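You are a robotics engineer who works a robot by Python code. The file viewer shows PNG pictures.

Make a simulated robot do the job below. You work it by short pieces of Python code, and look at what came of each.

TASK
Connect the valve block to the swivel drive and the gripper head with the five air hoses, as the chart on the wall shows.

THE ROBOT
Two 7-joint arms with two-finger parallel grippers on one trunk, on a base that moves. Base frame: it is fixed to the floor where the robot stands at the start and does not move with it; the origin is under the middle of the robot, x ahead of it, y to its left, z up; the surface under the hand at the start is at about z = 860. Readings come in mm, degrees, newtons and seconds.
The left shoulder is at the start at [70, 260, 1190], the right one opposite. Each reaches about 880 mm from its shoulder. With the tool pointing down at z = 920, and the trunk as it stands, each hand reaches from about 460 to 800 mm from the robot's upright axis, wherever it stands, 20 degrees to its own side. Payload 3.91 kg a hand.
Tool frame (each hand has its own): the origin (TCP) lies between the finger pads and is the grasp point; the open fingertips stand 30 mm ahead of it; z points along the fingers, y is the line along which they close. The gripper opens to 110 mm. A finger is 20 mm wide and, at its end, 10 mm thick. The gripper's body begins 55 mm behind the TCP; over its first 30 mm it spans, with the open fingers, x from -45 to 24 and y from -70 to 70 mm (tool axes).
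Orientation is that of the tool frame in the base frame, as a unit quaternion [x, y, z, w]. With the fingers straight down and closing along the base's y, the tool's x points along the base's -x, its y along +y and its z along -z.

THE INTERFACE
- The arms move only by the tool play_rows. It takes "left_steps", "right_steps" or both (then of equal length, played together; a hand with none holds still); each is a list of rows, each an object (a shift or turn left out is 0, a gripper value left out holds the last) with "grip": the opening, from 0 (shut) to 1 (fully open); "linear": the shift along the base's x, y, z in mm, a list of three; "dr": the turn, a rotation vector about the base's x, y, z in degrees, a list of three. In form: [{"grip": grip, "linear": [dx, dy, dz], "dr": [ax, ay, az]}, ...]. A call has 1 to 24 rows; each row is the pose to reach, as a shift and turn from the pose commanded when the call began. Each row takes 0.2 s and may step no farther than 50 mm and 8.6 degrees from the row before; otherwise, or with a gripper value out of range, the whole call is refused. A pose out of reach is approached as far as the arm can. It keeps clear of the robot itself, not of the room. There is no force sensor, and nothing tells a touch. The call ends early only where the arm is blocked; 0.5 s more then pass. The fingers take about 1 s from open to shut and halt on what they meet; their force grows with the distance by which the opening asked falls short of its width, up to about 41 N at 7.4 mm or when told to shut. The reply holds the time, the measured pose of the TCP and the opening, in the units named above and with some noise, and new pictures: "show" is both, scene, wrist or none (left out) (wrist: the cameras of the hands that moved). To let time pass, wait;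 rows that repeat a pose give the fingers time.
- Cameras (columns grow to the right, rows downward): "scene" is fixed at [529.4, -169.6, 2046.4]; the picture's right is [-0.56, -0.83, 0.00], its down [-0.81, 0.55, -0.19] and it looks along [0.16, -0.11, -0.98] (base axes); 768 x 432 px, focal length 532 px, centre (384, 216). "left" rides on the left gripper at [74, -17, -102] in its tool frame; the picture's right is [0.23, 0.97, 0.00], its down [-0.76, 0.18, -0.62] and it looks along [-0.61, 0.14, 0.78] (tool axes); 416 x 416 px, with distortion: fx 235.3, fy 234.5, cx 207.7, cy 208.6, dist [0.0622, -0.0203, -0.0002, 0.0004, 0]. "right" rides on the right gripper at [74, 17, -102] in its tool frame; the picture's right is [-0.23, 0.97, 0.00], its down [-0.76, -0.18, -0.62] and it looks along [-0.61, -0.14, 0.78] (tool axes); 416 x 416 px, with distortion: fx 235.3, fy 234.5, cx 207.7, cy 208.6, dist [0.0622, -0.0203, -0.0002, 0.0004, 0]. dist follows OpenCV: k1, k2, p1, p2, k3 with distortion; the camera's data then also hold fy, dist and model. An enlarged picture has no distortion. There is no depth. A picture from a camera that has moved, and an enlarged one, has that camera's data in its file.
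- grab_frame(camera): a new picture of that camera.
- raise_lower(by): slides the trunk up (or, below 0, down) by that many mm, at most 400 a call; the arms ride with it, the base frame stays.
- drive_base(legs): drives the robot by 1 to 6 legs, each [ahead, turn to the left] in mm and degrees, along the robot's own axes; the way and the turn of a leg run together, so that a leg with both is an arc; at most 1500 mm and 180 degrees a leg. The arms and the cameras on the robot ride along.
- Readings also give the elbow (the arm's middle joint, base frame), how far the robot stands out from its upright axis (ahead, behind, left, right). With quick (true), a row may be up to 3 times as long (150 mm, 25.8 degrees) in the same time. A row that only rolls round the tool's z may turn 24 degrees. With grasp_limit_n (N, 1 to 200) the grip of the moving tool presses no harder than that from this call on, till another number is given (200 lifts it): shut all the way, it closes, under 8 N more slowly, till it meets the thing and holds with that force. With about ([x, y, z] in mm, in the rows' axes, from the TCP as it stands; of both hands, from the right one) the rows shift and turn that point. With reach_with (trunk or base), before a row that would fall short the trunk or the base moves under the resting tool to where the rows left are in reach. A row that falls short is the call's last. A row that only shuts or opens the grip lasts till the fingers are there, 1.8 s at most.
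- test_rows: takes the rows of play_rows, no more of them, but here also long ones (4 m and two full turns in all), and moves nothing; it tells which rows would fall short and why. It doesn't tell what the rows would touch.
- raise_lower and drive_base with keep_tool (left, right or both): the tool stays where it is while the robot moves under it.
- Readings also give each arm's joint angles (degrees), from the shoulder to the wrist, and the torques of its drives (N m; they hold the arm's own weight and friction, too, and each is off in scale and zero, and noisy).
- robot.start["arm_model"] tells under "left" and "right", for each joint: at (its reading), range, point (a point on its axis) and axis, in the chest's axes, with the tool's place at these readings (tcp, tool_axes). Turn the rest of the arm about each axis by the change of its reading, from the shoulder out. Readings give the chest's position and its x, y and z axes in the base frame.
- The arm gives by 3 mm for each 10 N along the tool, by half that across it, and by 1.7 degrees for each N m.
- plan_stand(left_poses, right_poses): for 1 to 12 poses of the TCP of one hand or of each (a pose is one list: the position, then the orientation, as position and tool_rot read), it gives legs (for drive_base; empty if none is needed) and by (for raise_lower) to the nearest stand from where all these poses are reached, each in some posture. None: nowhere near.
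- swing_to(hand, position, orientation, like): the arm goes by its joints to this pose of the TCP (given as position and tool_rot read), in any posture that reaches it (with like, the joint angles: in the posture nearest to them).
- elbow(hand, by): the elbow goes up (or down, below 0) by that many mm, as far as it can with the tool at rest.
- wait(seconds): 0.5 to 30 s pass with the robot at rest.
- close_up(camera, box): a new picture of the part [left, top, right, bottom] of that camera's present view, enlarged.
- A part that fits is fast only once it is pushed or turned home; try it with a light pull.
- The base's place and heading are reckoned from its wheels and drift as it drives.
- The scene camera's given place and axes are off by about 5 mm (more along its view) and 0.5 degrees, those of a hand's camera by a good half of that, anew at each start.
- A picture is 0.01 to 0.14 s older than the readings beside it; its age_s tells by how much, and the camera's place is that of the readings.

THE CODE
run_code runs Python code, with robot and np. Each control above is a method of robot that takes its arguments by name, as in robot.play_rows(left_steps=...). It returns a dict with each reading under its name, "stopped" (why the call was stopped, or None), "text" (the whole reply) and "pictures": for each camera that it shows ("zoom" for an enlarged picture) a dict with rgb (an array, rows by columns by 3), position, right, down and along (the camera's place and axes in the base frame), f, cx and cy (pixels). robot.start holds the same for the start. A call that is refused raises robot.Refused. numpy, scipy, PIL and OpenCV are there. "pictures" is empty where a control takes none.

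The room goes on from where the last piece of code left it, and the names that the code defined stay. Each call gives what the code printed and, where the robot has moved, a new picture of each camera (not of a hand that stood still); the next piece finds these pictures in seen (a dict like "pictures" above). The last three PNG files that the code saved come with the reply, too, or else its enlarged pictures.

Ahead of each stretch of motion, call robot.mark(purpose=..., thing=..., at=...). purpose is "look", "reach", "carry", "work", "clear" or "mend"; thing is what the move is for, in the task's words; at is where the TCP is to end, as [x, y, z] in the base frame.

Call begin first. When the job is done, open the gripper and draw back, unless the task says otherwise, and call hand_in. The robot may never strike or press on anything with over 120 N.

Request:
begin()

```text
The code runs in /workdir/runs/start0.
time_s: 0.0
left_position: [380.7, -66.7, 1229.1]
left_tool_rot: [-0.001, 1.0, -0.001, 0.0]
left_gripper_width: 110.1
left_joint angles: [151.7, -8.1, -110.4, 93.5, -50.1, 58.5, -157.7]
left_joint torques: [12.81, 9.53, 2.75, -6.02, -0.2, 0.0, -0.06]
left_elbow: [251.8, 177.9, 1511.0]
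right_position: [438.7, -457.3, 1234.2]
right_tool_rot: [0.0, 1.0, 0.0, 0.0]
right_gripper_width: 110.2
right_joint angles: [-14.8, 145.4, 18.4, 97.6, -73.9, 51.2, 122.4]
right_joint torques: [10.77, 11.33, 3.56, -5.65, 0.01, 0.23, 0.13]
right_elbow: [177.7, -465.9, 1489.2]
trunk travel left (down, up): [-700.0, 240.0]
robot x, y, heading: [-1.2, -0.8, -0.1]
stands out: [490.0, 284.0, 324.0, 547.0]
chest position: [-0.0, -0.5, 1190.8]
chest axes: [[1.0, 0.0, -0.0001], [0.0, 1.0, 0.0002], [0.0001, -0.0002, 1.0]]
at 0 s; pictures: scene, right, left
```

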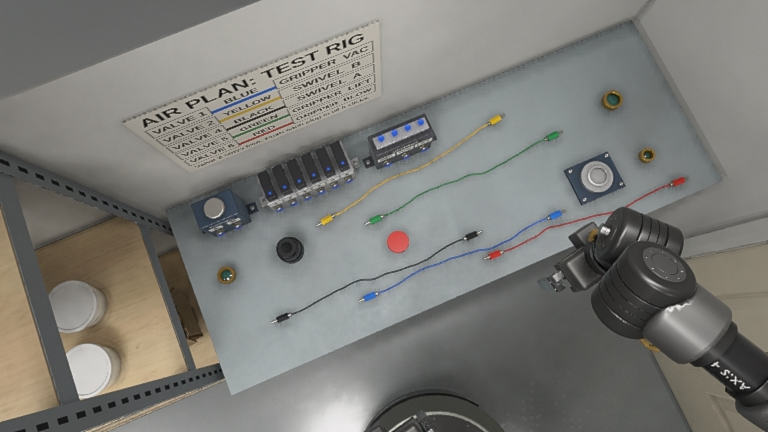

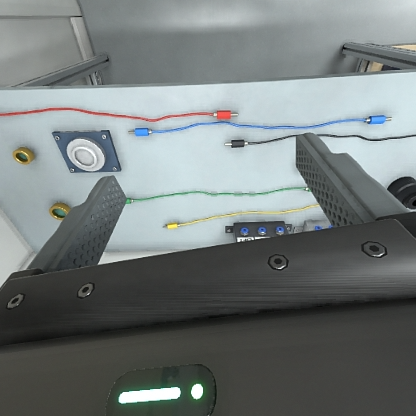

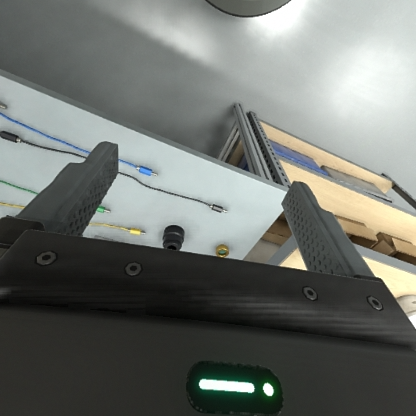

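```python
print(robot.start.keys())
for k,v in robot.start.items():
    if k not in('pictures','text'): print(k,v)
p=robot.start['pictures']['scene']
print({k:v for k,v in p.items() if k!='rgb'})
r=robot.close_up(camera='scene',box=[110,10,400,180])
r=robot.close_up(camera='scene',box=[180,130,380,250])
r=robot.close_up(camera='scene',box=[340,95,470,180])
```

```text
dict_keys(['stopped', 'text', 'time_s', 'left_position', 'left_tool_rot', 'left_gripper_width', 'left_joint angles', 'left_joint torques', 'left_elbow', 'right_position', 'right_tool_rot', 'right_gripper_width', 'right_joint angles', 'right_joint torques', 'right_elbow', 'trunk travel left (down, up)', 'robot x, y, heading', 'stands out', 'chest position', 'chest axes', 'pictures', 'arm_model'])
stopped None
time_s 0.0
left_position [380.7, -66.7, 1229.1]
left_tool_rot [-0.001, 1.0, -0.001, 0.0]
left_gripper_width 110.1
left_joint angles [151.7, -8.1, -110.4, 93.5, -50.1, 58.5, -157.7]
left_joint torques [12.81, 9.53, 2.75, -6.02, -0.2, 0.0, -0.06]
left_elbow [251.8, 177.9, 1511.0]
right_position [438.7, -457.3, 1234.2]
right_tool_rot [0.0, 1.0, 0.0, 0.0]
right_gripper_width 110.2
right_joint angles [-14.8, 145.4, 18.4, 97.6, -73.9, 51.2, 122.4]
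right_joint torques [10.77, 11.33, 3.56, -5.65, 0.01, 0.23, 0.13]
right_elbow [177.7, -465.9, 1489.2]
trunk travel left (down, up) [-700.0, 240.0]
robot x, y, heading [-1.2, -0.8, -0.1]
stands out [490.0, 284.0, 324.0, 547.0]
chest position [-0.0, -0.5, 1190.8]
chest axes [[1.0, 0.0, -0.0001], [0.0, 1.0, 0.0002], [0.0001, -0.0002, 1.0]]
arm_model {'left': {'at': [151.74, -8.12, -110.4, 93.51, -50.11, 58.53, -157.71], 'range': [[-66.0, 170.0], [-23.0, 147.0], [-147.0, 147.0], [2.0, 144.0], [-84.0, 84.0], [-115.0, 115.0], [-172.0, 172.0]], 'point': [[69.8, 188.1, 0.0], [69.8, 260.4, 0.0], [123.0, 244.4, 99.0], [254.8, 178.3, 321.3], [319.7, -40.8, 270.2], [380.9, -65.9, 229.7], [380.9, -65.9, 174.7]], 'axis': [[0.0, -1.0, 0.0002], [-0.8808, 0.0001, 0.4734], [-0.4687, 0.141, -0.8721], [0.8489, 0.345, -0.4004], [-0.4828, 0.1976, -0.8532], [0.3792, 0.9253, -0.0003], [-0.0003, 0.0004, 1.0]], 'slides': [False, False, False, False, False, False, False], 'tcp': [381.0, -66.0, 39.7], 'tool_axes': [[-1.0, -0.0001, -0.0003], [-0.0001, 1.0, -0.0004], [0.0003, -0.0004, -1.0]]}, 'right': {'at': [-14.77, 145.37, 18.38, 97.61, -73.9, 51.24, 122.43], 'range': [[-66.0, 170.0], [-23.0, 147.0], [-147.0, 147.0], [2.0, 144.0], [-84.0, 84.0], [-115.0, 115.0], [-172.0, 172.0]], 'point': [[69.8, -187.5, 0.1], [69.8, -259.9, 0.1], [93.7, -324.4, 90.5], [179.1, -466.8, 299.2], [404.6, -406.1, 283.1], [437.0, -457.1, 234.6], [437.0, -457.1, 179.6]], 'axis': [[0.0, -1.0, 0.0002], [-0.967, 0.0001, 0.2548], [0.2097, -0.568, 0.7958], [-0.1675, 0.781, 0.6016], [0.3354, -0.5287, 0.7797], [0.8442, 0.536, 0.0003], [0.0002, 0.0001, -1.0]], 'slides': [False, False, False, False, False, False, False], 'tcp': [437.1, -457.1, 44.6], 'tool_axes': [[-1.0, 0.0004, -0.0002], [0.0004, 1.0, 0.0001], [0.0002, 0.0001, -1.0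]]}}
{'position': array([ 529.4, -169.6, 2046.4]), 'right': array([-0.5631, -0.8264,  0.    ]), 'down': array([-0.8117,  0.553 , -0.1881]), 'along': array([ 0.1554, -0.1059, -0.9822]), 'f': 531.7, 'cx': 384.0, 'cy': 216.0, 'age_s': 0.085}
at 0 s; pictures: 002_zoom.png, 003_zoom.png, 004_zoom.png
```

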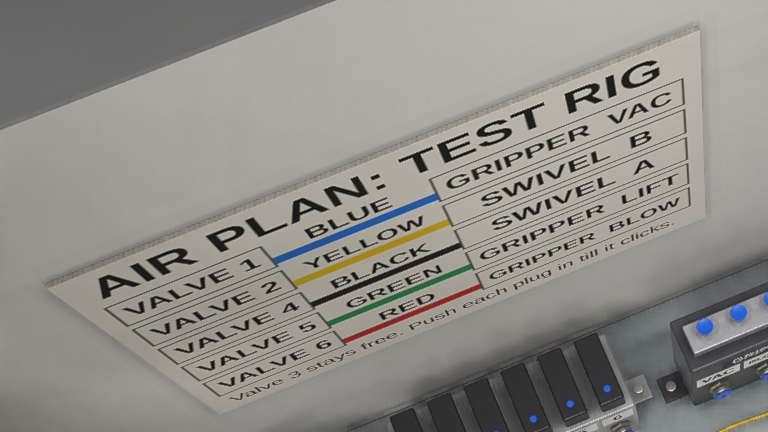

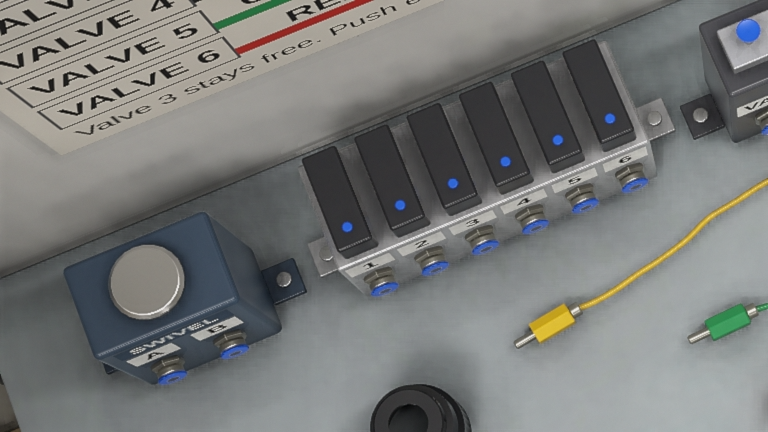

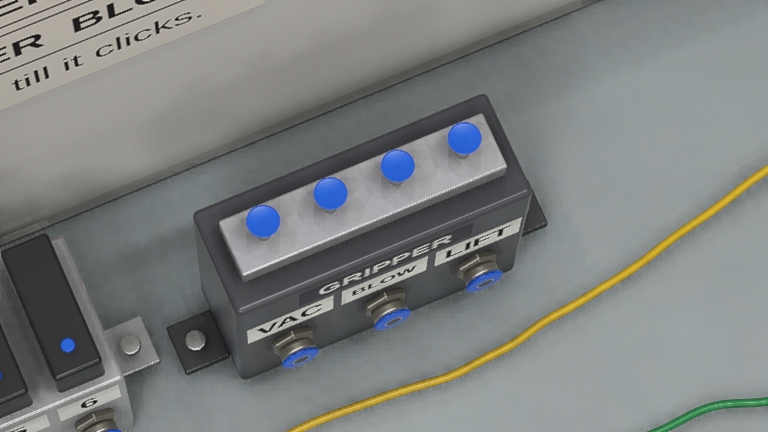

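```python
r=robot.close_up(camera='scene',box=[160,160,460,400])
r=robot.close_up(camera='scene',box=[430,60,730,280])
r=robot.close_up(camera='scene',box=[295,195,395,250])
```

```text
at 0 s; pictures: 005_zoom.png, 006_zoom.png, 007_zoom.png
```

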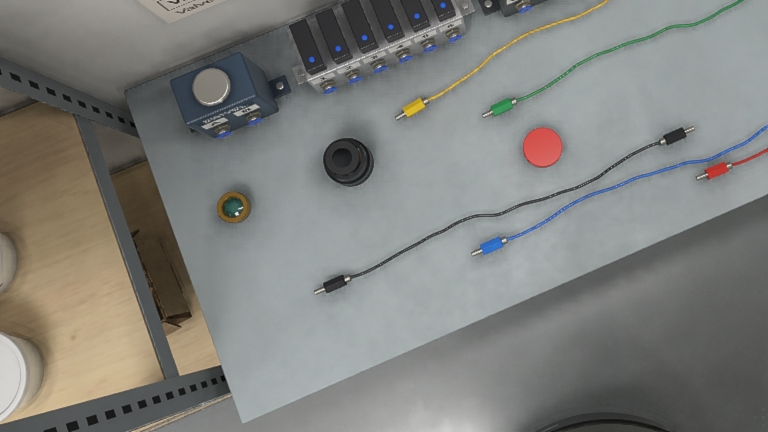

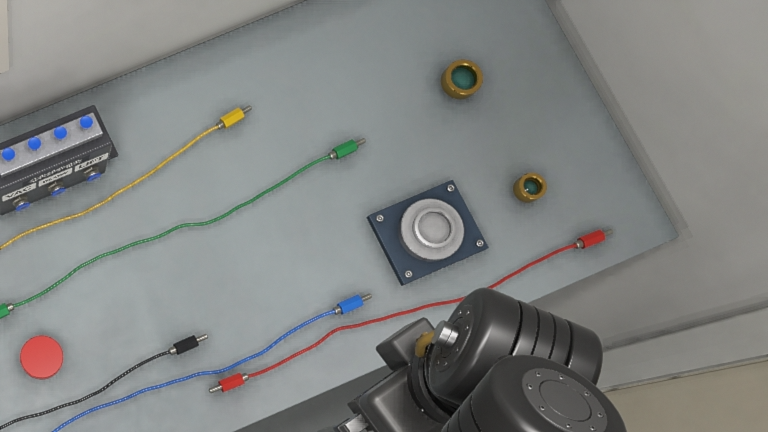

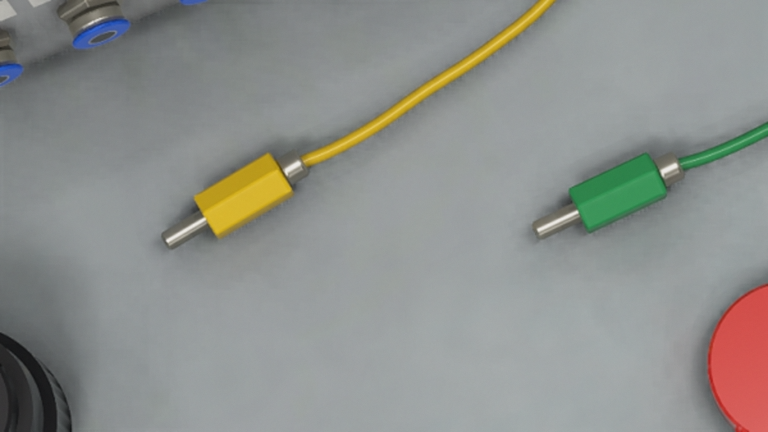

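```python
import cv2, numpy as np
from PIL import Image
from scipy.spatial.transform import Rotation as Rot
np.set_printoptions(precision=2,suppress=True,linewidth=150)
def ray(p,u,v):
    if 'dist' in p and p.get('dist') is not None and np.any(np.array(p['dist'])!=0):
        K=np.array([[p['f'],0,p['cx']],[0,p.get('fy',p['f']),p['cy']],[0,0,1]])
        x,y=cv2.undistortPoints(np.array([[[u,v]]],float),K,np.array(p['dist'],float))[0,0]
    else:
        x=(u-p['cx'])/p['f']; y=(v-p['cy'])/p.get('fy',p['f'])
    d=x*np.array(p['right'])+y*np.array(p['down'])+np.array(p['along'])
    return np.array(p['position'],float),d/np.linalg.norm(d)
def onz(p,u,v,z):
    o,d=ray(p,u,v); return o+d*(z-o[2])/d[2]
def proj(p,X):
    X=np.atleast_2d(np.array(X,float))-np.array(p['position'])
    a=X@np.array(p['along']); x=X@np.array(p['right'])/a; y=X@np.array(p['down'])/a
    if p.get('dist') is not None:
        k1,k2,p1,p2,k3=p['dist']; r2=x*x+y*y; s=1+k1*r2+k2*r2**2+k3*r2**3
        x,y=x*s+2*p1*x*y+p2*(r2+2*x*x), y*s+p1*(r2+2*y*y)+2*p2*x*y
    return np.stack([p['f']*x+p['cx'],p.get('fy',p['f'])*y+p['cy']],-1)
def save(a,n): Image.fromarray(np.asarray(a).astype(np.uint8)).save(n)
S0=robot.start['pictures']['scene']
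for n,(u,v) in dict(c1=(167,208),c2=(231,394),c3=(724,180),c4=(633,20)).items(): print(n,onz(S0,u,v,860))
for k in ('left','right'):
    print({a:b for a,b in robot.start['pictures'][k].items() if a!='rgb'})
z=robot.close_up(camera='scene',box=[180,130,380,250])['pictures']['zoom']
print({a:b for a,b in z.items() if a!='rgb'})
```

```text
c1 [1010.84  100.61  860.  ]
c2 [581.27 190.27 860.  ]
c3 [ 346.18 -991.72  860.  ]
c4 [  777.52 -1075.15   860.  ]
{'position': array([ 307.1,  -84.8, 1332.1]), 'right': array([-0.23,  0.97, -0.  ]), 'down': array([0.76, 0.18, 0.62]), 'along': array([ 0.61,  0.14, -0.78]), 'f': 235.3, 'cx': 207.7, 'cy': 208.6, 'fy': 234.5, 'dist': array([ 0.06, -0.02, -0.  ,  0.  ,  0.  ]), 'model': 'radial', 'age_s': 0.04}
{'position': array([ 363. , -441.9, 1335.2]), 'right': array([0.23, 0.97, 0.  ]), 'down': array([ 0.76, -0.18,  0.62]), 'along': array([ 0.61, -0.14, -0.78]), 'f': 235.3, 'cx': 207.7, 'cy': 208.6, 'fy': 234.5, 'dist': array([ 0.06, -0.02, -0.  ,  0.  ,  0.  ]), 'model': 'radial', 'age_s': 0.035}
{'position': array([ 529.4, -169.6, 2046.4]), 'right': array([-0.56, -0.83,  0.  ]), 'down': array([-0.81,  0.55, -0.19]), 'along': array([ 0.16, -0.11, -0.98]), 'f': 1914.2, 'cx': 758.4, 'cy': 309.6, 'age_s': 0.085}
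at 0 s; pictures: 008_zoom.png
```

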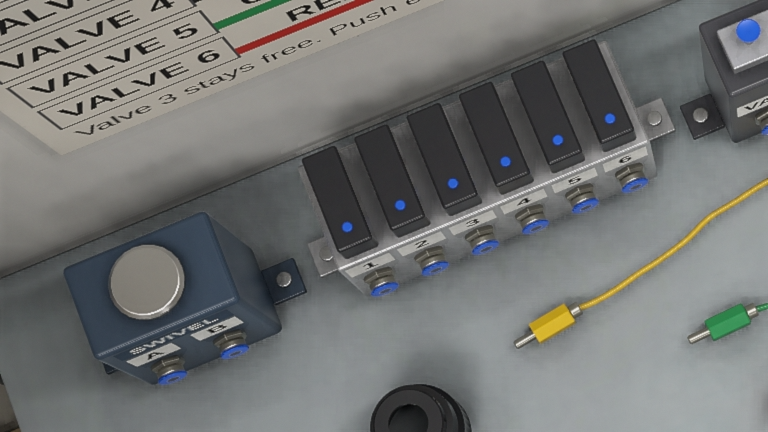

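```python
TH=np.radians(-11.3)
EX=np.array([np.cos(TH),np.sin(TH),0]); EY=np.array([-np.sin(TH),np.cos(TH),0]); EZ=np.array([0,0,1.])
RB=np.stack([EX,EY,EZ],1)
def b2w(p): return RB@np.array(p,float)
def w2b(p): return np.array(p,float)@RB
def zoom(cam,box): return robot.close_up(camera=cam,box=[int(round(b)) for b in box])['pictures']['zoom']
def tiles(boxes): return [zoom('scene',b) for b in boxes]
def ortho(pics,xr,yr,z=860,s=1.0,grid=50):
    # image: up = +bx, left = +by
    xs=np.arange(xr[1],xr[0],-1/s); ys=np.arange(yr[1],yr[0],-1/s)
    Y,X=np.meshgrid(ys,xs); P=np.stack([X,Y,np.full_like(X,z)],-1).reshape(-1,3)@RB.T
    out=np.zeros(X.shape+(3,),np.uint8)
    for p in pics:
        uv=proj(p,P).reshape(X.shape+(2,)).astype(np.float32); h,w=p['rgb'].shape[:2]
        fr=((P-p['position'])@p['along']>0).reshape(X.shape)
        m=(uv[...,0]>=0)&(uv[...,0]<=w-1)&(uv[...,1]>=0)&(uv[...,1]<=h-1)&fr
        im=cv2.remap(np.ascontiguousarray(p['rgb']),uv[...,0],uv[...,1],cv2.INTER_LINEAR); out[m]=im[m]
    if grid:
        for x in range(int(np.ceil(xr[0]/grid)*grid),int(xr[1]),grid):
            r=int((xr[1]-x)*s); ov=out.copy(); cv2.line(ov,(0,r),(out.shape[1],r),(255,255,255),1); out=cv2.addWeighted(ov,.25,out,.75,0); cv2.putText(out,str(x),(2,r-2),0,.4,(255,0,255),1)
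        for y in range(int(np.ceil(yr[0]/grid)*grid),int(yr[1]),grid):
            c=int((yr[1]-y)*s); ov=out.copy(); cv2.line(ov,(c,0),(c,out.shape[0]),(255,255,255),1); out=cv2.addWeighted(ov,.25,out,.75,0); cv2.putText(out,str(y),(c+2,12),0,.4,(255,0,255),1)
    return out
T0=tiles([[x,y,x+256,y+144] for x in (150,330,500) for y in (10,140,270)])
save(ortho([S0]+T0,(480,1040),(-950,340),s=1.2),'map0.png')
for n,(u,v) in dict(c1=(167,208),c2=(231,394),c3=(724,180),c4=(633,20)).items(): print(n,w2b(onz(S0,u,v,860)))
```

```text
c1 [971.53 296.73 860.  ]
c2 [532.72 300.48 860.  ]
c3 [ 533.79 -904.66  860.  ]
c4 [ 973.12 -901.95  860.  ]
at 0 s; pictures: map0.png
```

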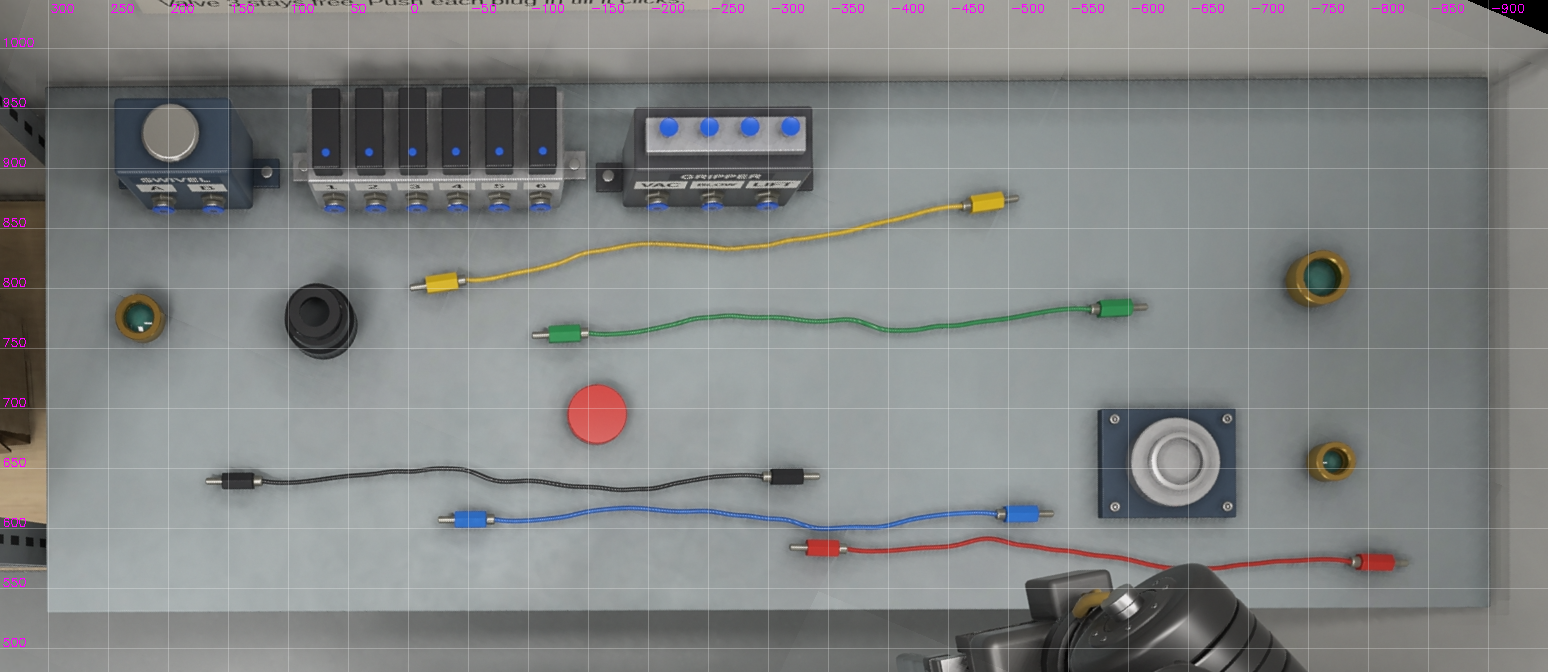

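```python
zr1=zoom('right',[215,190,335,310]); zl1=zoom('left',[130,180,250,300]); zr2=zoom('right',[316,130,416,230])
print(zr1['rgb'].shape, zr1['f'],zr1['cx'],zr1['cy'],zr1['along'])
```

```text
(416, 416, 3) 820.2 -22.9 64.9 [ 0.61 -0.14 -0.78]
at 0 s; pictures: 018_zoom.png, 019_zoom.png, 020_zoom.png
```

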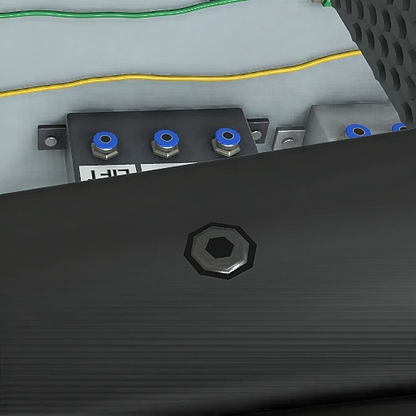

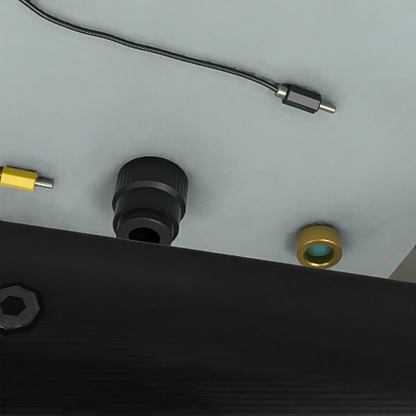

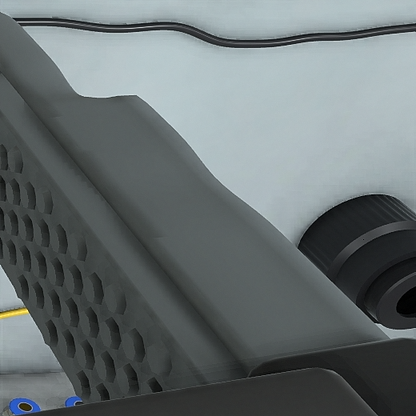

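```python
def tri(obs):
    A=np.zeros((3,3)); b=np.zeros(3); L=[]
    for p,u,v in obs:
        o,d=ray(p,u,v); M=np.eye(3)-np.outer(d,d); A+=M; b+=M@o; L.append((o,M))
    X=np.linalg.solve(A,b); return X,[round(float(np.linalg.norm(M@(X-o))),2) for o,M in L]
zs1=zoom('scene',[350,105,478,177]); zs2=zoom('scene',[245,150,373,222]); zs3=zoom('scene',[180,195,308,267])
```

```text
at 0 s; pictures: 021_zoom.png, 022_zoom.png, 023_zoom.png
```

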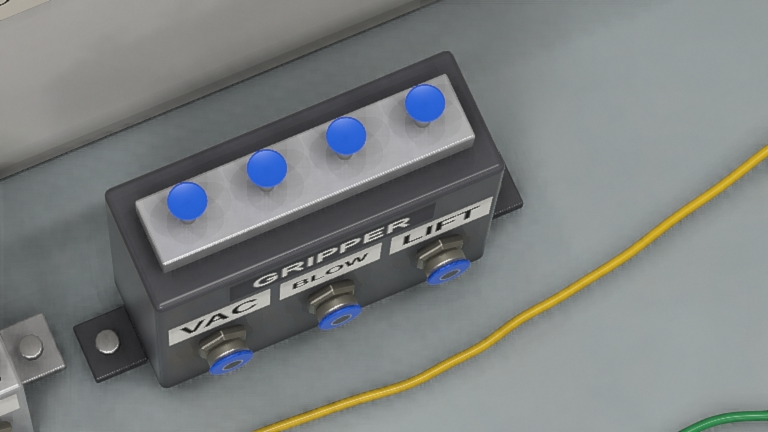

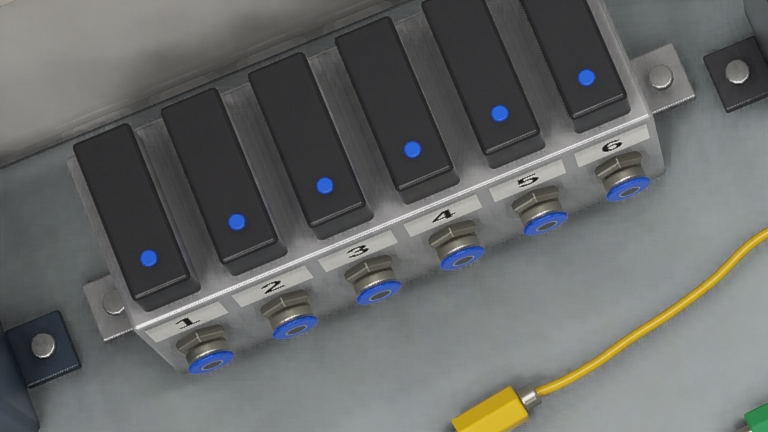

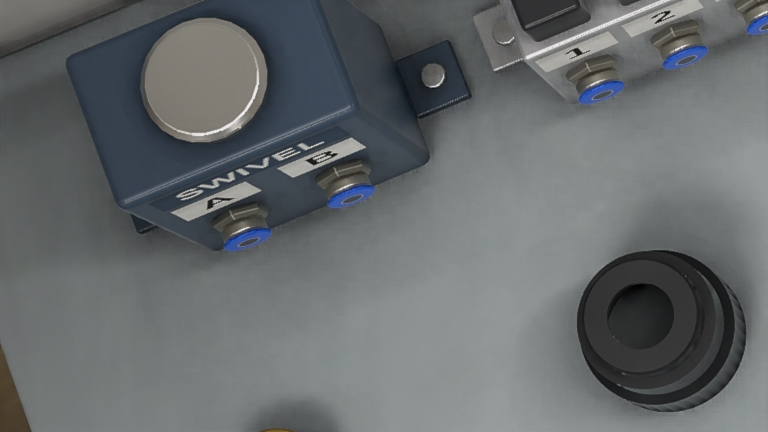

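```python
for n,a,b in [('VAC',(zs1,231,362),(zr1,227,135)),('BLOW',(zs1,340,317),(zr1,166,137)),('LIFT',(zs1,448,272),(zr1,106,139)),('V6',(zs2,628,188),(zr1,358,131)),
  ('boltG',(zs1,107,341),(zr1,257,134)),('boltV',(zs2,660,76),(zr1,289,143)),('blacktop',(zs3,640,316),(zl1,145,238))]:
    X,e=tri([a,b]); print(n,w2b(X),e)
for n,(u,v) in dict(topfrontL=(160,306),topfrontR=(502,166),botL=(165,388),botR=(484,258)).items():
    print(n,[w2b(onz(zs1,u,v,z)) for z in (860,930,950,970)])
for n,(u,v) in dict(topfrontL=(136,330),topfrontR=(652,117),botR=(663,172),solen=(140,297)).items():
    print(n,[w2b(onz(zs2,u,v,z)) for z in (860,910,930,950)])
for n,(u,v) in dict(topfrontL=(118,206),topfrontR=(357,110),botR=(430,160)).items():
    print(n,[w2b(onz(zs3,u,v,z)) for z in (860,930,950,970)])
print('black base',w2b(onz(zs3,668,338,860)))
print(w2b(S0['position']))
```

```text
VAC [ 852.51 -199.25  909.7 ] [2.57, 2.57]
BLOW [ 852.5  -242.84  910.35] [2.75, 2.75]
LIFT [ 852.49 -286.02  911.19] [3.17, 3.17]
V6 [ 852.28 -106.43  909.05] [2.49, 2.49]
boltG [ 887.63 -162.76  873.49] [3.39, 3.39]
boltV [ 897.74 -135.53  873.31] [2.71, 2.71]
blacktop [766.26  75.66 928.48] [5.51, 5.51]
topfrontL [array([ 898.75, -190.9 ,  860.  ]), array([ 878.31, -183.33,  930.  ]), array([ 872.47, -181.17,  950.  ]), array([ 866.64, -179.01,  970.  ])]
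topfrontR [array([ 899.07, -335.87,  860.  ]), array([ 878.62, -319.74,  930.  ]), array([ 872.77, -315.14,  950.  ]), array([ 866.93, -310.53,  970.  ])]
botL [array([ 867.71, -179.93,  860.  ]), array([ 849.11, -173.01,  930.  ]), array([ 843.79, -171.03,  950.  ]), array([ 838.48, -169.05,  970.  ])]
botR [array([ 867.55, -314.2 ,  860.  ]), array([ 848.95, -299.36,  930.  ]), array([ 843.64, -295.12,  950.  ]), array([ 838.32, -290.87,  970.  ])]
topfrontL [array([888.57,  83.09, 860.  ]), array([874.4 ,  76.95, 910.  ]), array([868.73,  74.49, 930.  ]), array([863.06,  72.04, 950.  ])]
topfrontR [array([ 889.57, -129.39,  860.  ]), array([ 875.36, -126.58,  910.  ]), array([ 869.67, -125.45,  930.  ]), array([ 863.99, -124.32,  950.  ])]
botR [array([ 867.71, -124.97,  860.  ]), array([ 854.42, -122.34,  910.  ]), array([ 849.1 , -121.28,  930.  ]), array([ 843.78, -120.23,  950.  ])]
solen [array([900.01,  77.16, 860.  ]), array([885.36,  71.27, 910.  ]), array([879.5 ,  68.91, 930.  ]), array([873.64,  66.56, 950.  ])]
topfrontL [array([895.88, 244.45, 860.  ]), array([875.61, 226.33, 930.  ]), array([869.82, 221.16, 950.  ]), array([864.03, 215.98, 970.  ])]
topfrontR [array([895.42, 148.88, 860.  ]), array([875.18, 136.41, 930.  ]), array([869.39, 132.84, 950.  ]), array([863.61, 129.28, 970.  ])]
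botR [array([866.54, 130.09, 860.  ]), array([848.  , 118.72, 930.  ]), array([842.71, 115.48, 950.  ]), array([837.41, 112.23, 970.  ])]
black base [768.32  71.64 860.  ]
[ 552.37  -62.58 2046.4 ]
at 0 s; pictures: none, as the robot has not moved
```

```python
from scipy.optimize import least_squares
AM=robot.start['arm_model']
def rodr(ax,a):
    x,y,z=ax; K=np.array([[0,-z,y],[z,0,-x],[-y,x,0]]); return np.eye(3)+np.sin(a)*K+(1-np.cos(a))*K@K
class Arm:
    def __init__(s,m):
        s.at=np.array(m['at']); s.rng=np.array(m['range']); s.pt=np.array(m['point']); s.ax=np.array(m['axis']); s.ax/=np.linalg.norm(s.ax,axis=1)[:,None]
        s.tcp=np.array(m['tcp']); s.R=np.array(m['tool_axes']).T
    def fk(s,q,full=False):
        R=np.eye(3); t=np.zeros(3); P=[];A=[]
        for i in range(7):
            P.append(R@s.pt[i]+t); A.append(R@s.ax[i])
            Ri=rodr(s.ax[i],np.radians(q[i]-s.at[i])); t=t+R@(s.pt[i]-Ri@s.pt[i]); R=R@Ri
        p=R@s.tcp+t
        return (p,R@s.R,np.array(P),np.array(A)) if full else (p,R@s.R)
    def ik(s,p,R,q0,it=60,center=0.05):
        q=np.array(q0,float); mid=s.rng.mean(1); half=(s.rng[:,1]-s.rng[:,0])/2
        for k in range(it):
            pp,RR,P,A=s.fk(q,True)
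            e=np.r_[(p-pp)/200,Rot.from_matrix(R@RR.T).as_rotvec()]
            J=np.vstack([np.cross(A,pp-P).T/200,A.T])
            Ji=J.T@np.linalg.inv(J@J.T+1e-3*np.eye(6))
            u=(q-mid)/half
            dq=Ji@e-(np.eye(7)-Ji@J)@(center*u**5*5 if k<it-10 else 0*u)
            m=np.abs(dq).max()
            if m>.3: dq*=.3/m
            q=np.clip(q+np.degrees(dq),s.rng[:,0],s.rng[:,1])
        pp,RR=s.fk(q)
        err=np.linalg.norm(p-pp)+200*np.linalg.norm(Rot.from_matrix(R@RR.T).as_rotvec())
        return q,err,np.min(np.minimum(q-s.rng[:,0],s.rng[:,1]-q))
ARM={h:Arm(AM[h]) for h in('left','right')}
def toolR(yaw,tilt):
    # bench frame. yaw: heading of the plug's pin (0 = +bx), tilt: fingers lean toward the pin
    R0=np.diag([-1.,1,-1])
    return Rot.from_euler('z',yaw,degrees=True).as_matrix()@Rot.from_euler('y',-tilt,degrees=True).as_matrix()@R0
print(toolR(0,20))
PICK={'yellow':((805,-28,97),(872,-483,-84)),'green':((762,-130,92),(784,-590,-89)),'black':((640,142,90),(643,-316,-90)),'blue':((607,-52,90),(612,-510,-90)),'red':((584,-346,89),(572,-808,-90))}
PORTY={'yellow':(155,25),'green':(-74,-286),'black':(195,-41),'blue':(58,-199),'red':(-107,-243)}
def tochest(pb,Rb,st):
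    Rz=Rot.from_euler('z',st[2],degrees=True).as_matrix()
    return Rz.T@(np.array(pb)-np.array([st[0],st[1],st[3]])),Rz.T@Rb
def evalstand(st,tilt,verbose=False):
    res=[]
    for hi,h in enumerate(('left','right')):
        for c in PICK:
            x,y,yaw=PICK[c][hi]
            q=ARM[h].at.copy()
            for nm,pl,yw in (('port',(835,PORTY[c][hi],905),0),('pick',(x,y,868),yaw)):
                R=toolR(yw,tilt); p=np.array(pl)-25*R[:,2]
                pc,Rc=tochest(p,R,st)
                if nm=='pick': q[6]+=(yaw if h=='left' else -yaw)
                q,err,mg=ARM[h].ik(pc,Rc,q,it=40)
                res.append(mg if err<3 else -err)
                if verbose: print(h,c,nm,q.round(0),round(err,1),round(mg,1))
    return np.array(res)
import time; t=time.time()
r=evalstand((190,-130,0,1190),20,True); print(time.time()-t)
```

```text
[[-0.94  0.    0.34]
 [ 0.    1.    0.  ]
 [-0.34  0.   -0.94]]
left yellow port [ 121.   18. -147.   95.  -25.    8. -172.] 189.3 0.0
left yellow pick [  97.  -18. -140.   44.  -77.   34. -115.] 0.0 5.4
left green port [ 116.   -9. -147.   84.  -31.   11. -172.] 17.8 0.0
left green pick [  98.  -23. -141.   44.  -76.   39. -109.] 80.0 0.0
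left black port [ 122.   22. -147.   94.  -24.   11. -172.] 225.7 0.0
left black pick [ 107.   19. -129.  117.  -74.    2.  -88.] 0.0 10.3
left blue port [ 119.    6. -147.   94.  -27.    6. -172.] 107.9 0.0
left blue pick [ 107.  -10. -122.  106.  -71.   14.  -70.] 0.0 13.0
left red port [ 115.  -13. -146.   80.  -34.   13. -172.] 3.4 0.0
left red pick [ 102.  -23. -126.   53.  -79.   37.  -83.] 338.2 0.0
right yellow port [-66. 147.  78.  95. -79. -12. 172.] 550.2 0.0
right yellow pick [-66. 147.  73.  62. -84. -13. 172.] 371.4 0.0
right green port [-66. 147.  58.  95. -56.  -6. 166.] 207.9 0.0
right green pick [-66. 145.  64.  78. -84.  -9. 172.] 340.6 0.0
right black port [-66. 147.  76.  95. -75. -12. 172.] 482.1 0.0
right black pick [-66. 147.  62. 122. -84.  -2. 172.] 482.8 0.0
right blue port [-66. 147.  65.  95. -62.  -8. 172.] 312.4 0.0
right blue pick [-66. 146.  46. 124. -77.  -5. 172.] 354.6 0.0
right red port [-66. 147.  61.  95. -59.  -7. 171.] 262.4 0.0
right red pick [-59. 102.  40.  97. -76. -15. 172.] 88.8 0.0
0.7781801223754883
at 0 s; pictures: none, as the robot has not moved
```

```python
rng=np.random.default_rng(0)
def allik(h,pc,Rc,n=30):
    out=[]
    for i in range(n):
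        a=ARM[h]; q0=a.rng[:,0]+rng.random(7)*(a.rng[:,1]-a.rng[:,0])
        q,err,mg=a.ik(pc,Rc,q0,it=60)
        if err<2: out.append((mg,q))
    out.sort(key=lambda t:-t[0]); return out
st=(190,-130,0,1190)
for h,pl,yw in (('left',(835,60,905),0),('left',(607,-52,868),90),('left',(584,-346,868),90),('right',(835,-200,905),0),('right',(835,25,905),0),('right',(612,-510,868),-90)):
  for tilt in (0,20):
    R=toolR(yw,tilt); p=np.array(pl)-25*R[:,2]
    o=allik(h,*tochest(p,R,st))
    print(h,pl,yw,tilt,len(o))
    seenq=[]
    for mg,q in o:
        if all(np.abs(q-s).max()>35 for s in seenq):
            seenq.append(q); print('   ',q.round(0),round(mg), 'elbow',ARM[h].fk(q,True)[2][3].round(0))
```

```text
left (835, 60, 905) 0 0 2
    [  99.   12. -113.   61.  -76.   18.  139.] 8 elbow [443. 312.  49.]
left (835, 60, 905) 0 20 11
    [  95.   24. -101.   88.  -72.  -13.  153.] 12 elbow [427. 388.  25.]
    [  40.    0.  -15.   95.   13. -114.    2.] 1 elbow [ 335.  254. -272.]
left (607, -52, 868) 90 0 4
    [ 102.    9. -114.  117.  -65.    1.  -74.] 19 elbow [442. 290.  67.]
left (607, -52, 868) 90 20 3
    [ 107.  -10. -122.  106.  -71.   14.  -70.] 13 elbow [428. 172.  91.]
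left (584, -346, 868) 90 0 0
left (584, -346, 868) 90 20 0
right (835, -200, 905) 0 0 4
    [  97.   -5. -114.   45.  -78.   22.  141.] 6 elbow [ 443. -198.   36.]
right (835, -200, 905) 0 20 12
    [ 94.   8. -99.  77. -75. -13. 159.] 9 elbow [ 448. -280.   21.]
    [  43.   -8.  -23.   87.    4. -111.   21.] 4 elbow [ 343. -192. -255.]
right (835, 25, 905) 0 0 0
right (835, 25, 905) 0 20 0
right (612, -510, 868) -90 0 14
    [ 102.   58. -116.  121.  -74.   -2. -118.] 10 elbow [ 294. -564.   36.]
    [ -56.  136.   25.  122.  -45.    2. -115.] 10 elbow [ 320. -512.  135.]
    [ 107.  -16.  122.  122.   59.    0. -101.] 7 elbow [ 430. -180.   91.]
right (612, -510, 868) -90 20 2
    [ 108.   37. -131.  124.  -77.   -7.  -98.] 7 elbow [ 376. -470.   79.]
at 0 s; pictures: none, as the robot has not moved
```

```python
def brodr(ax,a):
    x,y,z=ax; K=np.array([[0,-z,y],[z,0,-x],[-y,x,0]]); return np.eye(3)+np.sin(a)[:,None,None]*K+(1-np.cos(a))[:,None,None]*(K@K)
def bfk(a,Q):
    n=len(Q); R=np.tile(np.eye(3),(n,1,1)); t=np.zeros((n,3)); P=[];A=[]
    for i in range(7):
        P.append(R@a.pt[i]+t); A.append(R@a.ax[i])
        Ri=brodr(a.ax[i],np.radians(Q[:,i]-a.at[i])); t=t+np.einsum('nij,nj->ni',R,a.pt[i]-Ri@a.pt[i]); R=R@Ri
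    return R@a.tcp+t,R@a.R,np.stack(P,1),np.stack(A,1)
def bik(a,p,R,Q,it=50,center=.25):
    Q=Q.copy(); mid=a.rng.mean(1); half=(a.rng[:,1]-a.rng[:,0])/2
    for k in range(it):
        pp,RR,P,A=bfk(a,Q)
        e=np.concatenate([(p-pp)/200,Rot.from_matrix(R@RR.transpose(0,2,1)).as_rotvec()],1)
        J=np.concatenate([np.cross(A,pp[:,None]-P)/200,A],2).transpose(0,2,1)
        Ji=J.transpose(0,2,1)@np.linalg.inv(J@J.transpose(0,2,1)+1e-3*np.eye(6))
        u=(Q-mid)/half; g=center*u**7*(k<it-6)
        dq=np.einsum('nij,nj->ni',Ji,e)-np.einsum('nij,nj->ni',np.eye(7)-Ji@J,g)
        m=np.abs(dq).max(1,keepdims=True); dq*=np.minimum(1,.4/np.maximum(m,1e-9))
        Q=np.clip(Q+np.degrees(dq),a.rng[:,0],a.rng[:,1])
    pp,RR,P,A=bfk(a,Q)
    err=np.linalg.norm(p-pp,axis=1)+200*np.linalg.norm(Rot.from_matrix(R@RR.transpose(0,2,1)).as_rotvec(),axis=1)
    return Q,err,np.minimum(Q-a.rng[:,0],a.rng[:,1]-Q).min(1)
FLIP=np.diag([-1.,-1,1])
SEEDS=np.array([[100,20,-110,90,-70,10,0],[-50,135,25,100,-50,10,0],[107,-10,122,100,60,0,0],[40,10,0,90,0,-100,0],[70,40,-60,80,-50,-40,0],[140,10,-110,90,-50,50,0],[0,120,30,90,-70,30,0]],float)
def reachmap(h,poses):
    a=ARM[h]; ns=len(SEEDS)*3
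    S=np.concatenate([SEEDS+np.array([0,0,0,0,0,0,d]) for d in(-120,0,120)])
    p=np.repeat(np.array([x[0] for x in poses]),ns,0); R=np.repeat(np.array([x[1] for x in poses]),ns,0)
    Q,err,mg=bik(a,p,R,np.tile(S,(len(poses),1)),it=35)
    sc=np.where(err<3,mg,-1).reshape(-1,ns); i=sc.argmax(1)
    return sc.max(1),Q.reshape(-1,ns,7)[np.arange(len(poses)),i]
def jobposes(h,st,tilt,flip):
    hi=0 if h=='left' else 1; out=[]
    for c in PICK:
        x,y,yaw=PICK[c][hi]
        for nm,pl,yw in (('pick',(x,y,868),yaw),('port',(838,PORTY[c][hi],905),0)):
            R=toolR(yw,tilt); p=np.array(pl)-25*R[:,2]
            out.append(tochest(p,R@FLIP if flip else R,st))
    return out
t=time.time()
for zt in (1190,1300,1420):
  for tilt in (0,20,35):
    st=(210,-130,0,zt)
    for flip in (0,1):
        print(zt,tilt,flip,[reachmap(h,jobposes(h,st,tilt,flip))[0].round(0).astype(int).tolist() for h in('left','right')])
print(time.time()-t)
```

```text
1190 0 0 [[17, 11, 18, 8, 15, 11, 20, 11, -1, 8], [18, -1, 18, 10, 17, -1, 11, 9, 22, 10]]
1190 0 1 [[16, 14, 17, 15, 15, 13, 19, 15, -1, 13], [16, -1, 19, 15, 17, -1, 11, 15, 33, 15]]
1190 20 0 [[6, 15, -1, 8, 11, 16, 13, 13, -1, 8], [10, -1, 9, 12, 13, 5, 7, 8, 27, 10]]
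1190 20 1 [[6, 20, -1, 19, 11, 20, 13, 19, -1, 18], [7, -1, 8, 19, 13, 5, 7, 19, 30, 19]]
1190 35 0 [[-1, 19, -1, 12, 8, 22, 0, 12, -1, 13], [3, 2, 4, 12, 8, 10, 5, 12, 23, 12]]
1190 35 1 [[-1, 24, -1, 18, 8, 27, 0, 20, -1, 17], [2, 1, 3, 20, 8, 8, 5, 18, 24, 19]]
1300 0 0 [[19, 14, 16, 10, 17, 14, 18, 12, -1, 9], [17, -1, 19, 12, 18, -1, 18, 10, 18, 11]]
1300 0 1 [[17, 17, 16, 16, 17, 17, 18, 17, -1, 9], [20, -1, 20, 17, 17, -1, 17, 16, 22, 17]]
1300 20 0 [[5, 21, 2, 16, 10, 23, 10, 16, -1, 14], [17, -1, 14, 15, 11, 6, 9, 17, 27, 16]]
1300 20 1 [[5, 26, 2, 21, 10, 28, 10, 24, -1, 20], [20, -1, 12, 23, 11, 6, 8, 21, 29, 22]]
1300 35 0 [[2, 33, 1, 27, 6, 38, -1, 29, -1, 24], [18, 4, 8, 29, 6, 13, 4, 27, 22, 29]]
1300 35 1 [[6, 38, 1, 26, 6, 41, -1, 30, -1, 24], [16, 4, 8, 29, 5, 13, 4, 27, 23, 29]]
1420 0 0 [[19, 27, 10, 13, 26, 28, 19, 23, -1, 9], [19, -1, 28, 21, 23, -1, 31, 15, 23, 20]]
1420 0 1 [[20, 23, 12, 13, 24, 23, 19, 25, -1, 9], [19, -1, 31, 22, 21, -1, 28, 15, 39, 19]]
1420 20 0 [[11, 34, 1, 27, 11, 37, 8, 30, -1, 22], [27, -1, 35, 29, 10, 4, 13, 26, 34, 30]]
1420 20 1 [[12, 39, 2, 27, 11, 40, 8, 34, -1, 22], [27, -1, 33, 33, 10, 4, 13, 28, 37, 32]]
1420 35 0 [[-1, 56, -1, 34, 4, 56, -1, 51, -1, 29], [8, -1, 32, 47, 3, 11, 8, 36, 42, 41]]
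1420 35 1 [[-1, 56, -1, 34, 4, 57, -1, 50, -1, 29], [8, -1, 30, 47, 3, 11, 8, 36, 39, 41]]
6.495811223983765
at 0 s; pictures: none, as the robot has not moved
```

```python
L0=robot.start['pictures']['left']; R0=robot.start['pictures']['right']
for z in (0,100,250,400):
    print(z,[onz(L0,u,v,z).round(0) for u,v in((207,2),(248,16),(290,2))])
a=zoom('left',[170,0,330,160]); b=zoom('right',[0,0,208,208]); c=zoom('right',[208,0,416,208])
save(np.hstack([a['rgb'],b['rgb'],c['rgb']]),'v.png')
print('legs',w2b(onz(L0,237,105,0)),w2b(onz(R0,345,48,0)),w2b(onz(R0,107,58,0)))
```

```text
0 [array([267., -99.,   0.]), array([270.,  83.,   0.]), array([191., 238.,   0.])]
100 [array([270., -98., 100.]), array([273.,  70., 100.]), array([199., 214., 100.])]
250 [array([274., -96., 250.]), array([277.,  51., 250.]), array([213., 177., 250.])]
400 [array([279., -94., 400.]), array([281.,  32., 400.]), array([226., 141., 400.])]
legs [579.07 265.3    0.  ] [580.95 263.14   0.  ] [ 580.28 -841.31    0.  ]
at 0 s; pictures: v.png
```

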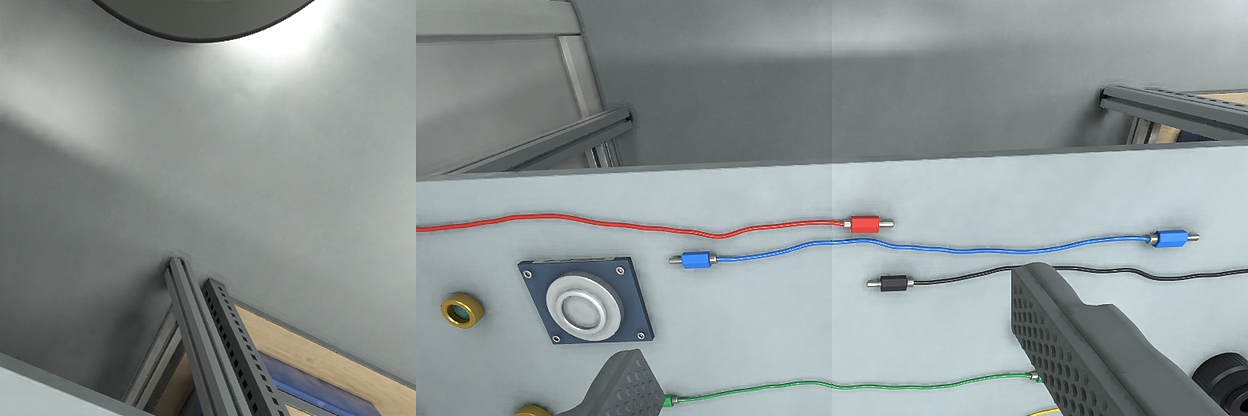

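```python
def famscore(h,poses):
    a=ARM[h]
    S=np.array([[40,10,0,90,0,-90,0],[50,30,-40,80,-30,-70,0],[50,0,30,70,30,-70,0]],float)
    S=np.concatenate([S+np.array([0,0,0,0,0,0,d]) for d in(-70,70)]); ns=len(S)
    p=np.repeat(np.array([x[0] for x in poses]),ns,0); R=np.repeat(np.array([x[1] for x in poses]),ns,0)
    Q,err,mg=bik(a,p,R,np.tile(S,(len(poses),1)),it=35)
    sc=np.where(err<3,mg,-1).reshape(-1,ns); i=sc.argmax(1)
    return sc.max(1),Q.reshape(-1,ns,7)[np.arange(len(poses)),i]
for st in [(240,-60,0,1400),(240,-160,0,1400)]:
  for tilt in (10,):
    for h in ('left','right'):
        s,Q=famscore(h,jobposes(h,st,tilt,0))
        for i,c in enumerate(PICK): print(st,tilt,h,c,s[2*i].round(),Q[2*i].round(),s[2*i+1].round(),Q[2*i+1].round())
```

```text
(240, -60, 0, 1400) 10 left yellow 8.0 [ 36. -15. -33.  49.  15. -94. 116.] 21.0 [ 29.  -1.   6.  73. -56. -94.  50.]
(240, -60, 0, 1400) 10 left green -1.0 [ 37. -23. -39.  40.  16. -90. 121.] 12.0 [ 44. -11. -31.  49. -51. -79.  82.]
(240, -60, 0, 1400) 10 left black 14.0 [  72.   19. -118.  101.  -70.  -24.  -96.] 21.0 [ 29.   0.  11.  74. -56. -94.  45.]
(240, -60, 0, 1400) 10 left blue 11.0 [  70.  -11. -119.   84.  -73.  -15.  -81.] 19.0 [ 33.  -4.  -8.  67. -56. -91.  66.]
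(240, -60, 0, 1400) 10 left red -1.0 [ 24. -23. -61.  27.  29. -89. 129.] 9.0 [ 47. -14. -35.  42. -47. -76.  82.]
(240, -60, 0, 1400) 10 right yellow 32.0 [ 40.  15.  -1.  45. -19. -83.  95.] 4.0 [ 49. -19. -38.  34. -38. -72.  77.]
(240, -60, 0, 1400) 10 right green 30.0 [ 33.  13.  11.  54.  54. -84.  19.] 21.0 [ 29.  -1.   8.  74. -56. -94.  49.]
(240, -60, 0, 1400) 10 right black 15.0 [  71.   27. -116.  102.  -69.  -26. -103.] 12.0 [ 44. -11. -31.  48. -51. -79.  83.]
(240, -60, 0, 1400) 10 right blue 18.0 [  55.   59.  -94.  102.  -66.  -32. -139.] 19.0 [ 31.  -4.  -5.  69. -56. -92.  62.]
(240, -60, 0, 1400) 10 right red 34.0 [ 22.  26.  49.  59.  49. -81. -13.] 21.0 [ 30.  -2.   2.  72. -56. -93.  55.]
(240, -160, 0, 1400) 10 left yellow 16.0 [ 31.  -5. -31.  63.  23. -99. 102.] 21.0 [ 29.   3.  18.  73. -58. -94.  39.]
(240, -160, 0, 1400) 10 left green 12.0 [  29.  -11.  -39.   64.   16. -100.  114.] 18.0 [ 35.  -5. -14.  64. -56. -89.  71.]
(240, -160, 0, 1400) 10 left black 15.0 [  69.   35. -113.  103.  -69.  -28. -110.] 23.0 [ 31.   6.  22.  70. -61. -92.  38.]
(240, -160, 0, 1400) 10 left blue 13.0 [  72.    3. -121.   99.  -71.  -21.  -81.] 21.0 [ 29.  -1.   6.  74. -56. -94.  50.]
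(240, -160, 0, 1400) 10 left red -1.0 [  21.  -23.  -65.   54.   25. -100.  132.] 16.0 [ 37.  -7. -19.  60. -56. -86.  76.]
(240, -160, 0, 1400) 10 right yellow 27.0 [ 37.   7.  -8.  52. -12. -88.  98.] -1.0 [ 56. -23. -29.   6.   4. -62.  42.]
(240, -160, 0, 1400) 10 right green 23.0 [  72.   37. -112.   65.  -60.   -9. -149.] 19.0 [ 32.  -4.  -7.  68. -56. -91.  64.]
(240, -160, 0, 1400) 10 right black 14.0 [  72.   11. -119.   97.  -70.  -21.  -92.] -1.0 [ 48. -23. -34.  29. -11. -73.  52.]
(240, -160, 0, 1400) 10 right blue 15.0 [  66.   44. -110.  108.  -69.  -32. -116.] 16.0 [ 39.  -7. -22.  58. -55. -85.  78.]
(240, -160, 0, 1400) 10 right red 20.0 [  5.  16.  46.  87.   3. -95.  40.] 18.0 [ 35.  -5. -14.  64. -56. -89.  72.]
at 0 s; pictures: none, as the robot has not moved
```

```python
def famscore(h,poses):
    a=ARM[h]
    S=np.array([[40,10,0,80,0,-90,0],[35,30,-40,80,20,-100,100],[30,0,20,70,-40,-90,40],[20,20,40,80,30,-90,0]],float); ns=len(S)
    p=np.repeat(np.array([x[0] for x in poses]),ns,0); R=np.repeat(np.array([x[1] for x in poses]),ns,0)
    Q,err,mg=bik(a,p,R,np.tile(S,(len(poses),1)),it=30)
    sc=np.where((err<3)&(Q[:,5]<-50)&(Q[:,6]>-80),mg,-1).reshape(-1,ns); i=sc.argmax(1)
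    return sc.max(1),Q.reshape(-1,ns,7)[np.arange(len(poses)),i]
HD=[-35,-25,-15,-5,5,15,25]
for by in (-100,-170):
 for zt in (1330,1420):
  for tilt in (5,15):
    print('by',by,'zt',zt,'tilt',tilt, HD)
    M={}
    for h in('left','right'):
        poses=sum([jobposes(h,(240,by,hd,zt),tilt,0) for hd in HD],[])
        M[h]=famscore(h,poses)[0].reshape(len(HD),5,2)
    m=np.minimum(M['left'],M['right']).round().astype(int)
    for i,c in enumerate(PICK): print('  ',c.ljust(7),'pick',m[:,i,0],'port',m[:,i,1])
```

```text
by -100 zt 1330 tilt 5 [-35, -25, -15, -5, 5, 15, 25]
   yellow  pick [-1 -1 -1  4 10 -1 -1] port [-1 -1 -1 -1  1 10  6]
   green   pick [-1 -1  0  5  2 -1 -1] port [-1 -1  3  8  3 -1 -1]
   black   pick [-1 -1 -1 -1 -1 -1 -1] port [-1 -1 -1 -1  7  7  2]
   blue    pick [-1 -1 -1 -1 -1 -1 -1] port [-1 -1 -1  4  5  1 -1]
   red     pick [-1 -1 -1 -1 -1 -1 -1] port [-1 -1  4  9  2 -1 -1]
by -100 zt 1330 tilt 15 [-35, -25, -15, -5, 5, 15, 25]
   yellow  pick [-1 -1 -1  1  8 -1 -1] port [-1 -1 -1 -1  5 14 10]
   green   pick [-1 -1 -1  1 -1 -1 -1] port [-1  6  9 14  9  2 -1]
   black   pick [-1 -1 -1 -1 -1 -1 -1] port [-1 -1 -1  3 11 12  8]
   blue    pick [-1 -1 -1 -1 -1 -1 -1] port [-1 -1  7 11 12  8  4]
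   red     pick [-1 -1 -1 -1 -1 -1 -1] port [-1  3  9 15  7 -1 -1]
by -100 zt 1420 tilt 5 [-35, -25, -15, -5, 5, 15, 25]
   yellow  pick [-1 -1 -1 16  7 -1 -1] port [-1 -1 -1 -1 -1 12 -1]
   green   pick [-1 -1 16  9  0 -1 -1] port [-1 -1 12 15  8 -1 -1]
   black   pick [ 9 13 12 11 10 11 13] port [-1 -1 -1 -1  9 16 -1]
   blue    pick [10  9  8  9 10 13  8] port [-1 -1  4 14 18 10 -1]
   red     pick [-1  5 -1 -1 -1 -1 -1] port [-1 -1  9 13  4 -1 -1]
by -100 zt 1420 tilt 15 [-35, -25, -15, -5, 5, 15, 25]
   yellow  pick [-1 -1 -1 16  5 -1 -1] port [-1 -1 -1 -1  6 16 11]
   green   pick [-1 -1 12  7 -1 -1 -1] port [-1  6 17 21 13  1 -1]
   black   pick [10 10  8  8  7  7  9] port [-1 -1 -1  3 14 22 14]
   blue    pick [2 1 1 3 5 8 6] port [-1 -1 10 19 22 15  3]
   red     pick [ 6  0 -1 -1 -1 -1 -1] port [-1  1 14 18 10 -1 -1]
by -170 zt 1330 tilt 5 [-35, -25, -15, -5, 5, 15, 25]
   yellow  pick [-1 -1 -1  2  8  6 -1] port [-1 -1 -1 -1 -1  4 12]
   green   pick [-1 -1 -1  1  4  0 -1] port [-1 -1  1  5  5  0 -1]
   black   pick [-1 -1 -1 -1 -1 -1 -1] port [-1 -1 -1 -1  1 10  6]
   blue    pick [-1 -1 -1 -1 -1 -1 -1] port [-1 -1 -1  3  8  3 -1]
   red     pick [-1 -1 -1  1 -1 -1 -1] port [-1 -1  1  6  6  0 -1]
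by -170 zt 1330 tilt 15 [-35, -25, -15, -5, 5, 15, 25]
   yellow  pick [-1 -1 -1 -1  5  5 -1] port [-1 -1 -1 -1 -1  8 15]
   green   pick [-1 -1 -1 -1  4 -1 -1] port [-1  0  8 12 12  6 -1]
   black   pick [ 2 -1 -1 -1 -1 -1 -1] port [-1 -1 -1 -1  5 14 11]
   blue    pick [-1 -1 -1 -1 -1 -1 -1] port [-1 -1  2  9 14  9  6]
   red     pick [-1 -1 -1 -1 -1 -1 -1] port [-1 -1  5 13 12  4 -1]
by -170 zt 1420 tilt 5 [-35, -25, -15, -5, 5, 15, 25]
   yellow  pick [-1 -1 -1 19 13  4 -1] port [-1 -1 -1 -1 -1  2 -1]
   green   pick [-1 -1 13 17  8 -1 -1] port [-1 -1  6 15 14  3 -1]
   black   pick [ 5 12 13 11 10 10 11] port [-1 -1 -1 -1 -1 12 -1]
   blue    pick [14 11  9  9 10 12 14] port [-1 -1 -1  8 15 16 -1]
   red     pick [ 7 10  8  0 -1 -1 -1] port [-1 -1  0 12 11 -1 -1]
by -170 zt 1420 tilt 15 [-35, -25, -15, -5, 5, 15, 25]
   yellow  pick [-1 -1 -1 16 13 -1 -1] port [-1 -1 -1 -1 -1  8 16]
   green   pick [-1  6  9 14  6 -1 -1] port [-1 -1 12 20 18 10 -1]
   black   pick [ 4 13 10  7  5  4  5] port [-1 -1 -1 -1  5 16 18]
   blue    pick [ 6  4  3  3  5  7 11] port [-1 -1  2 13 21 20  9]
   red     pick [ 0  4  4 -1 -1 -1 -1] port [-1 -1  7 17 16  6 -1]
at 0 s; pictures: none, as the robot has not moved
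```

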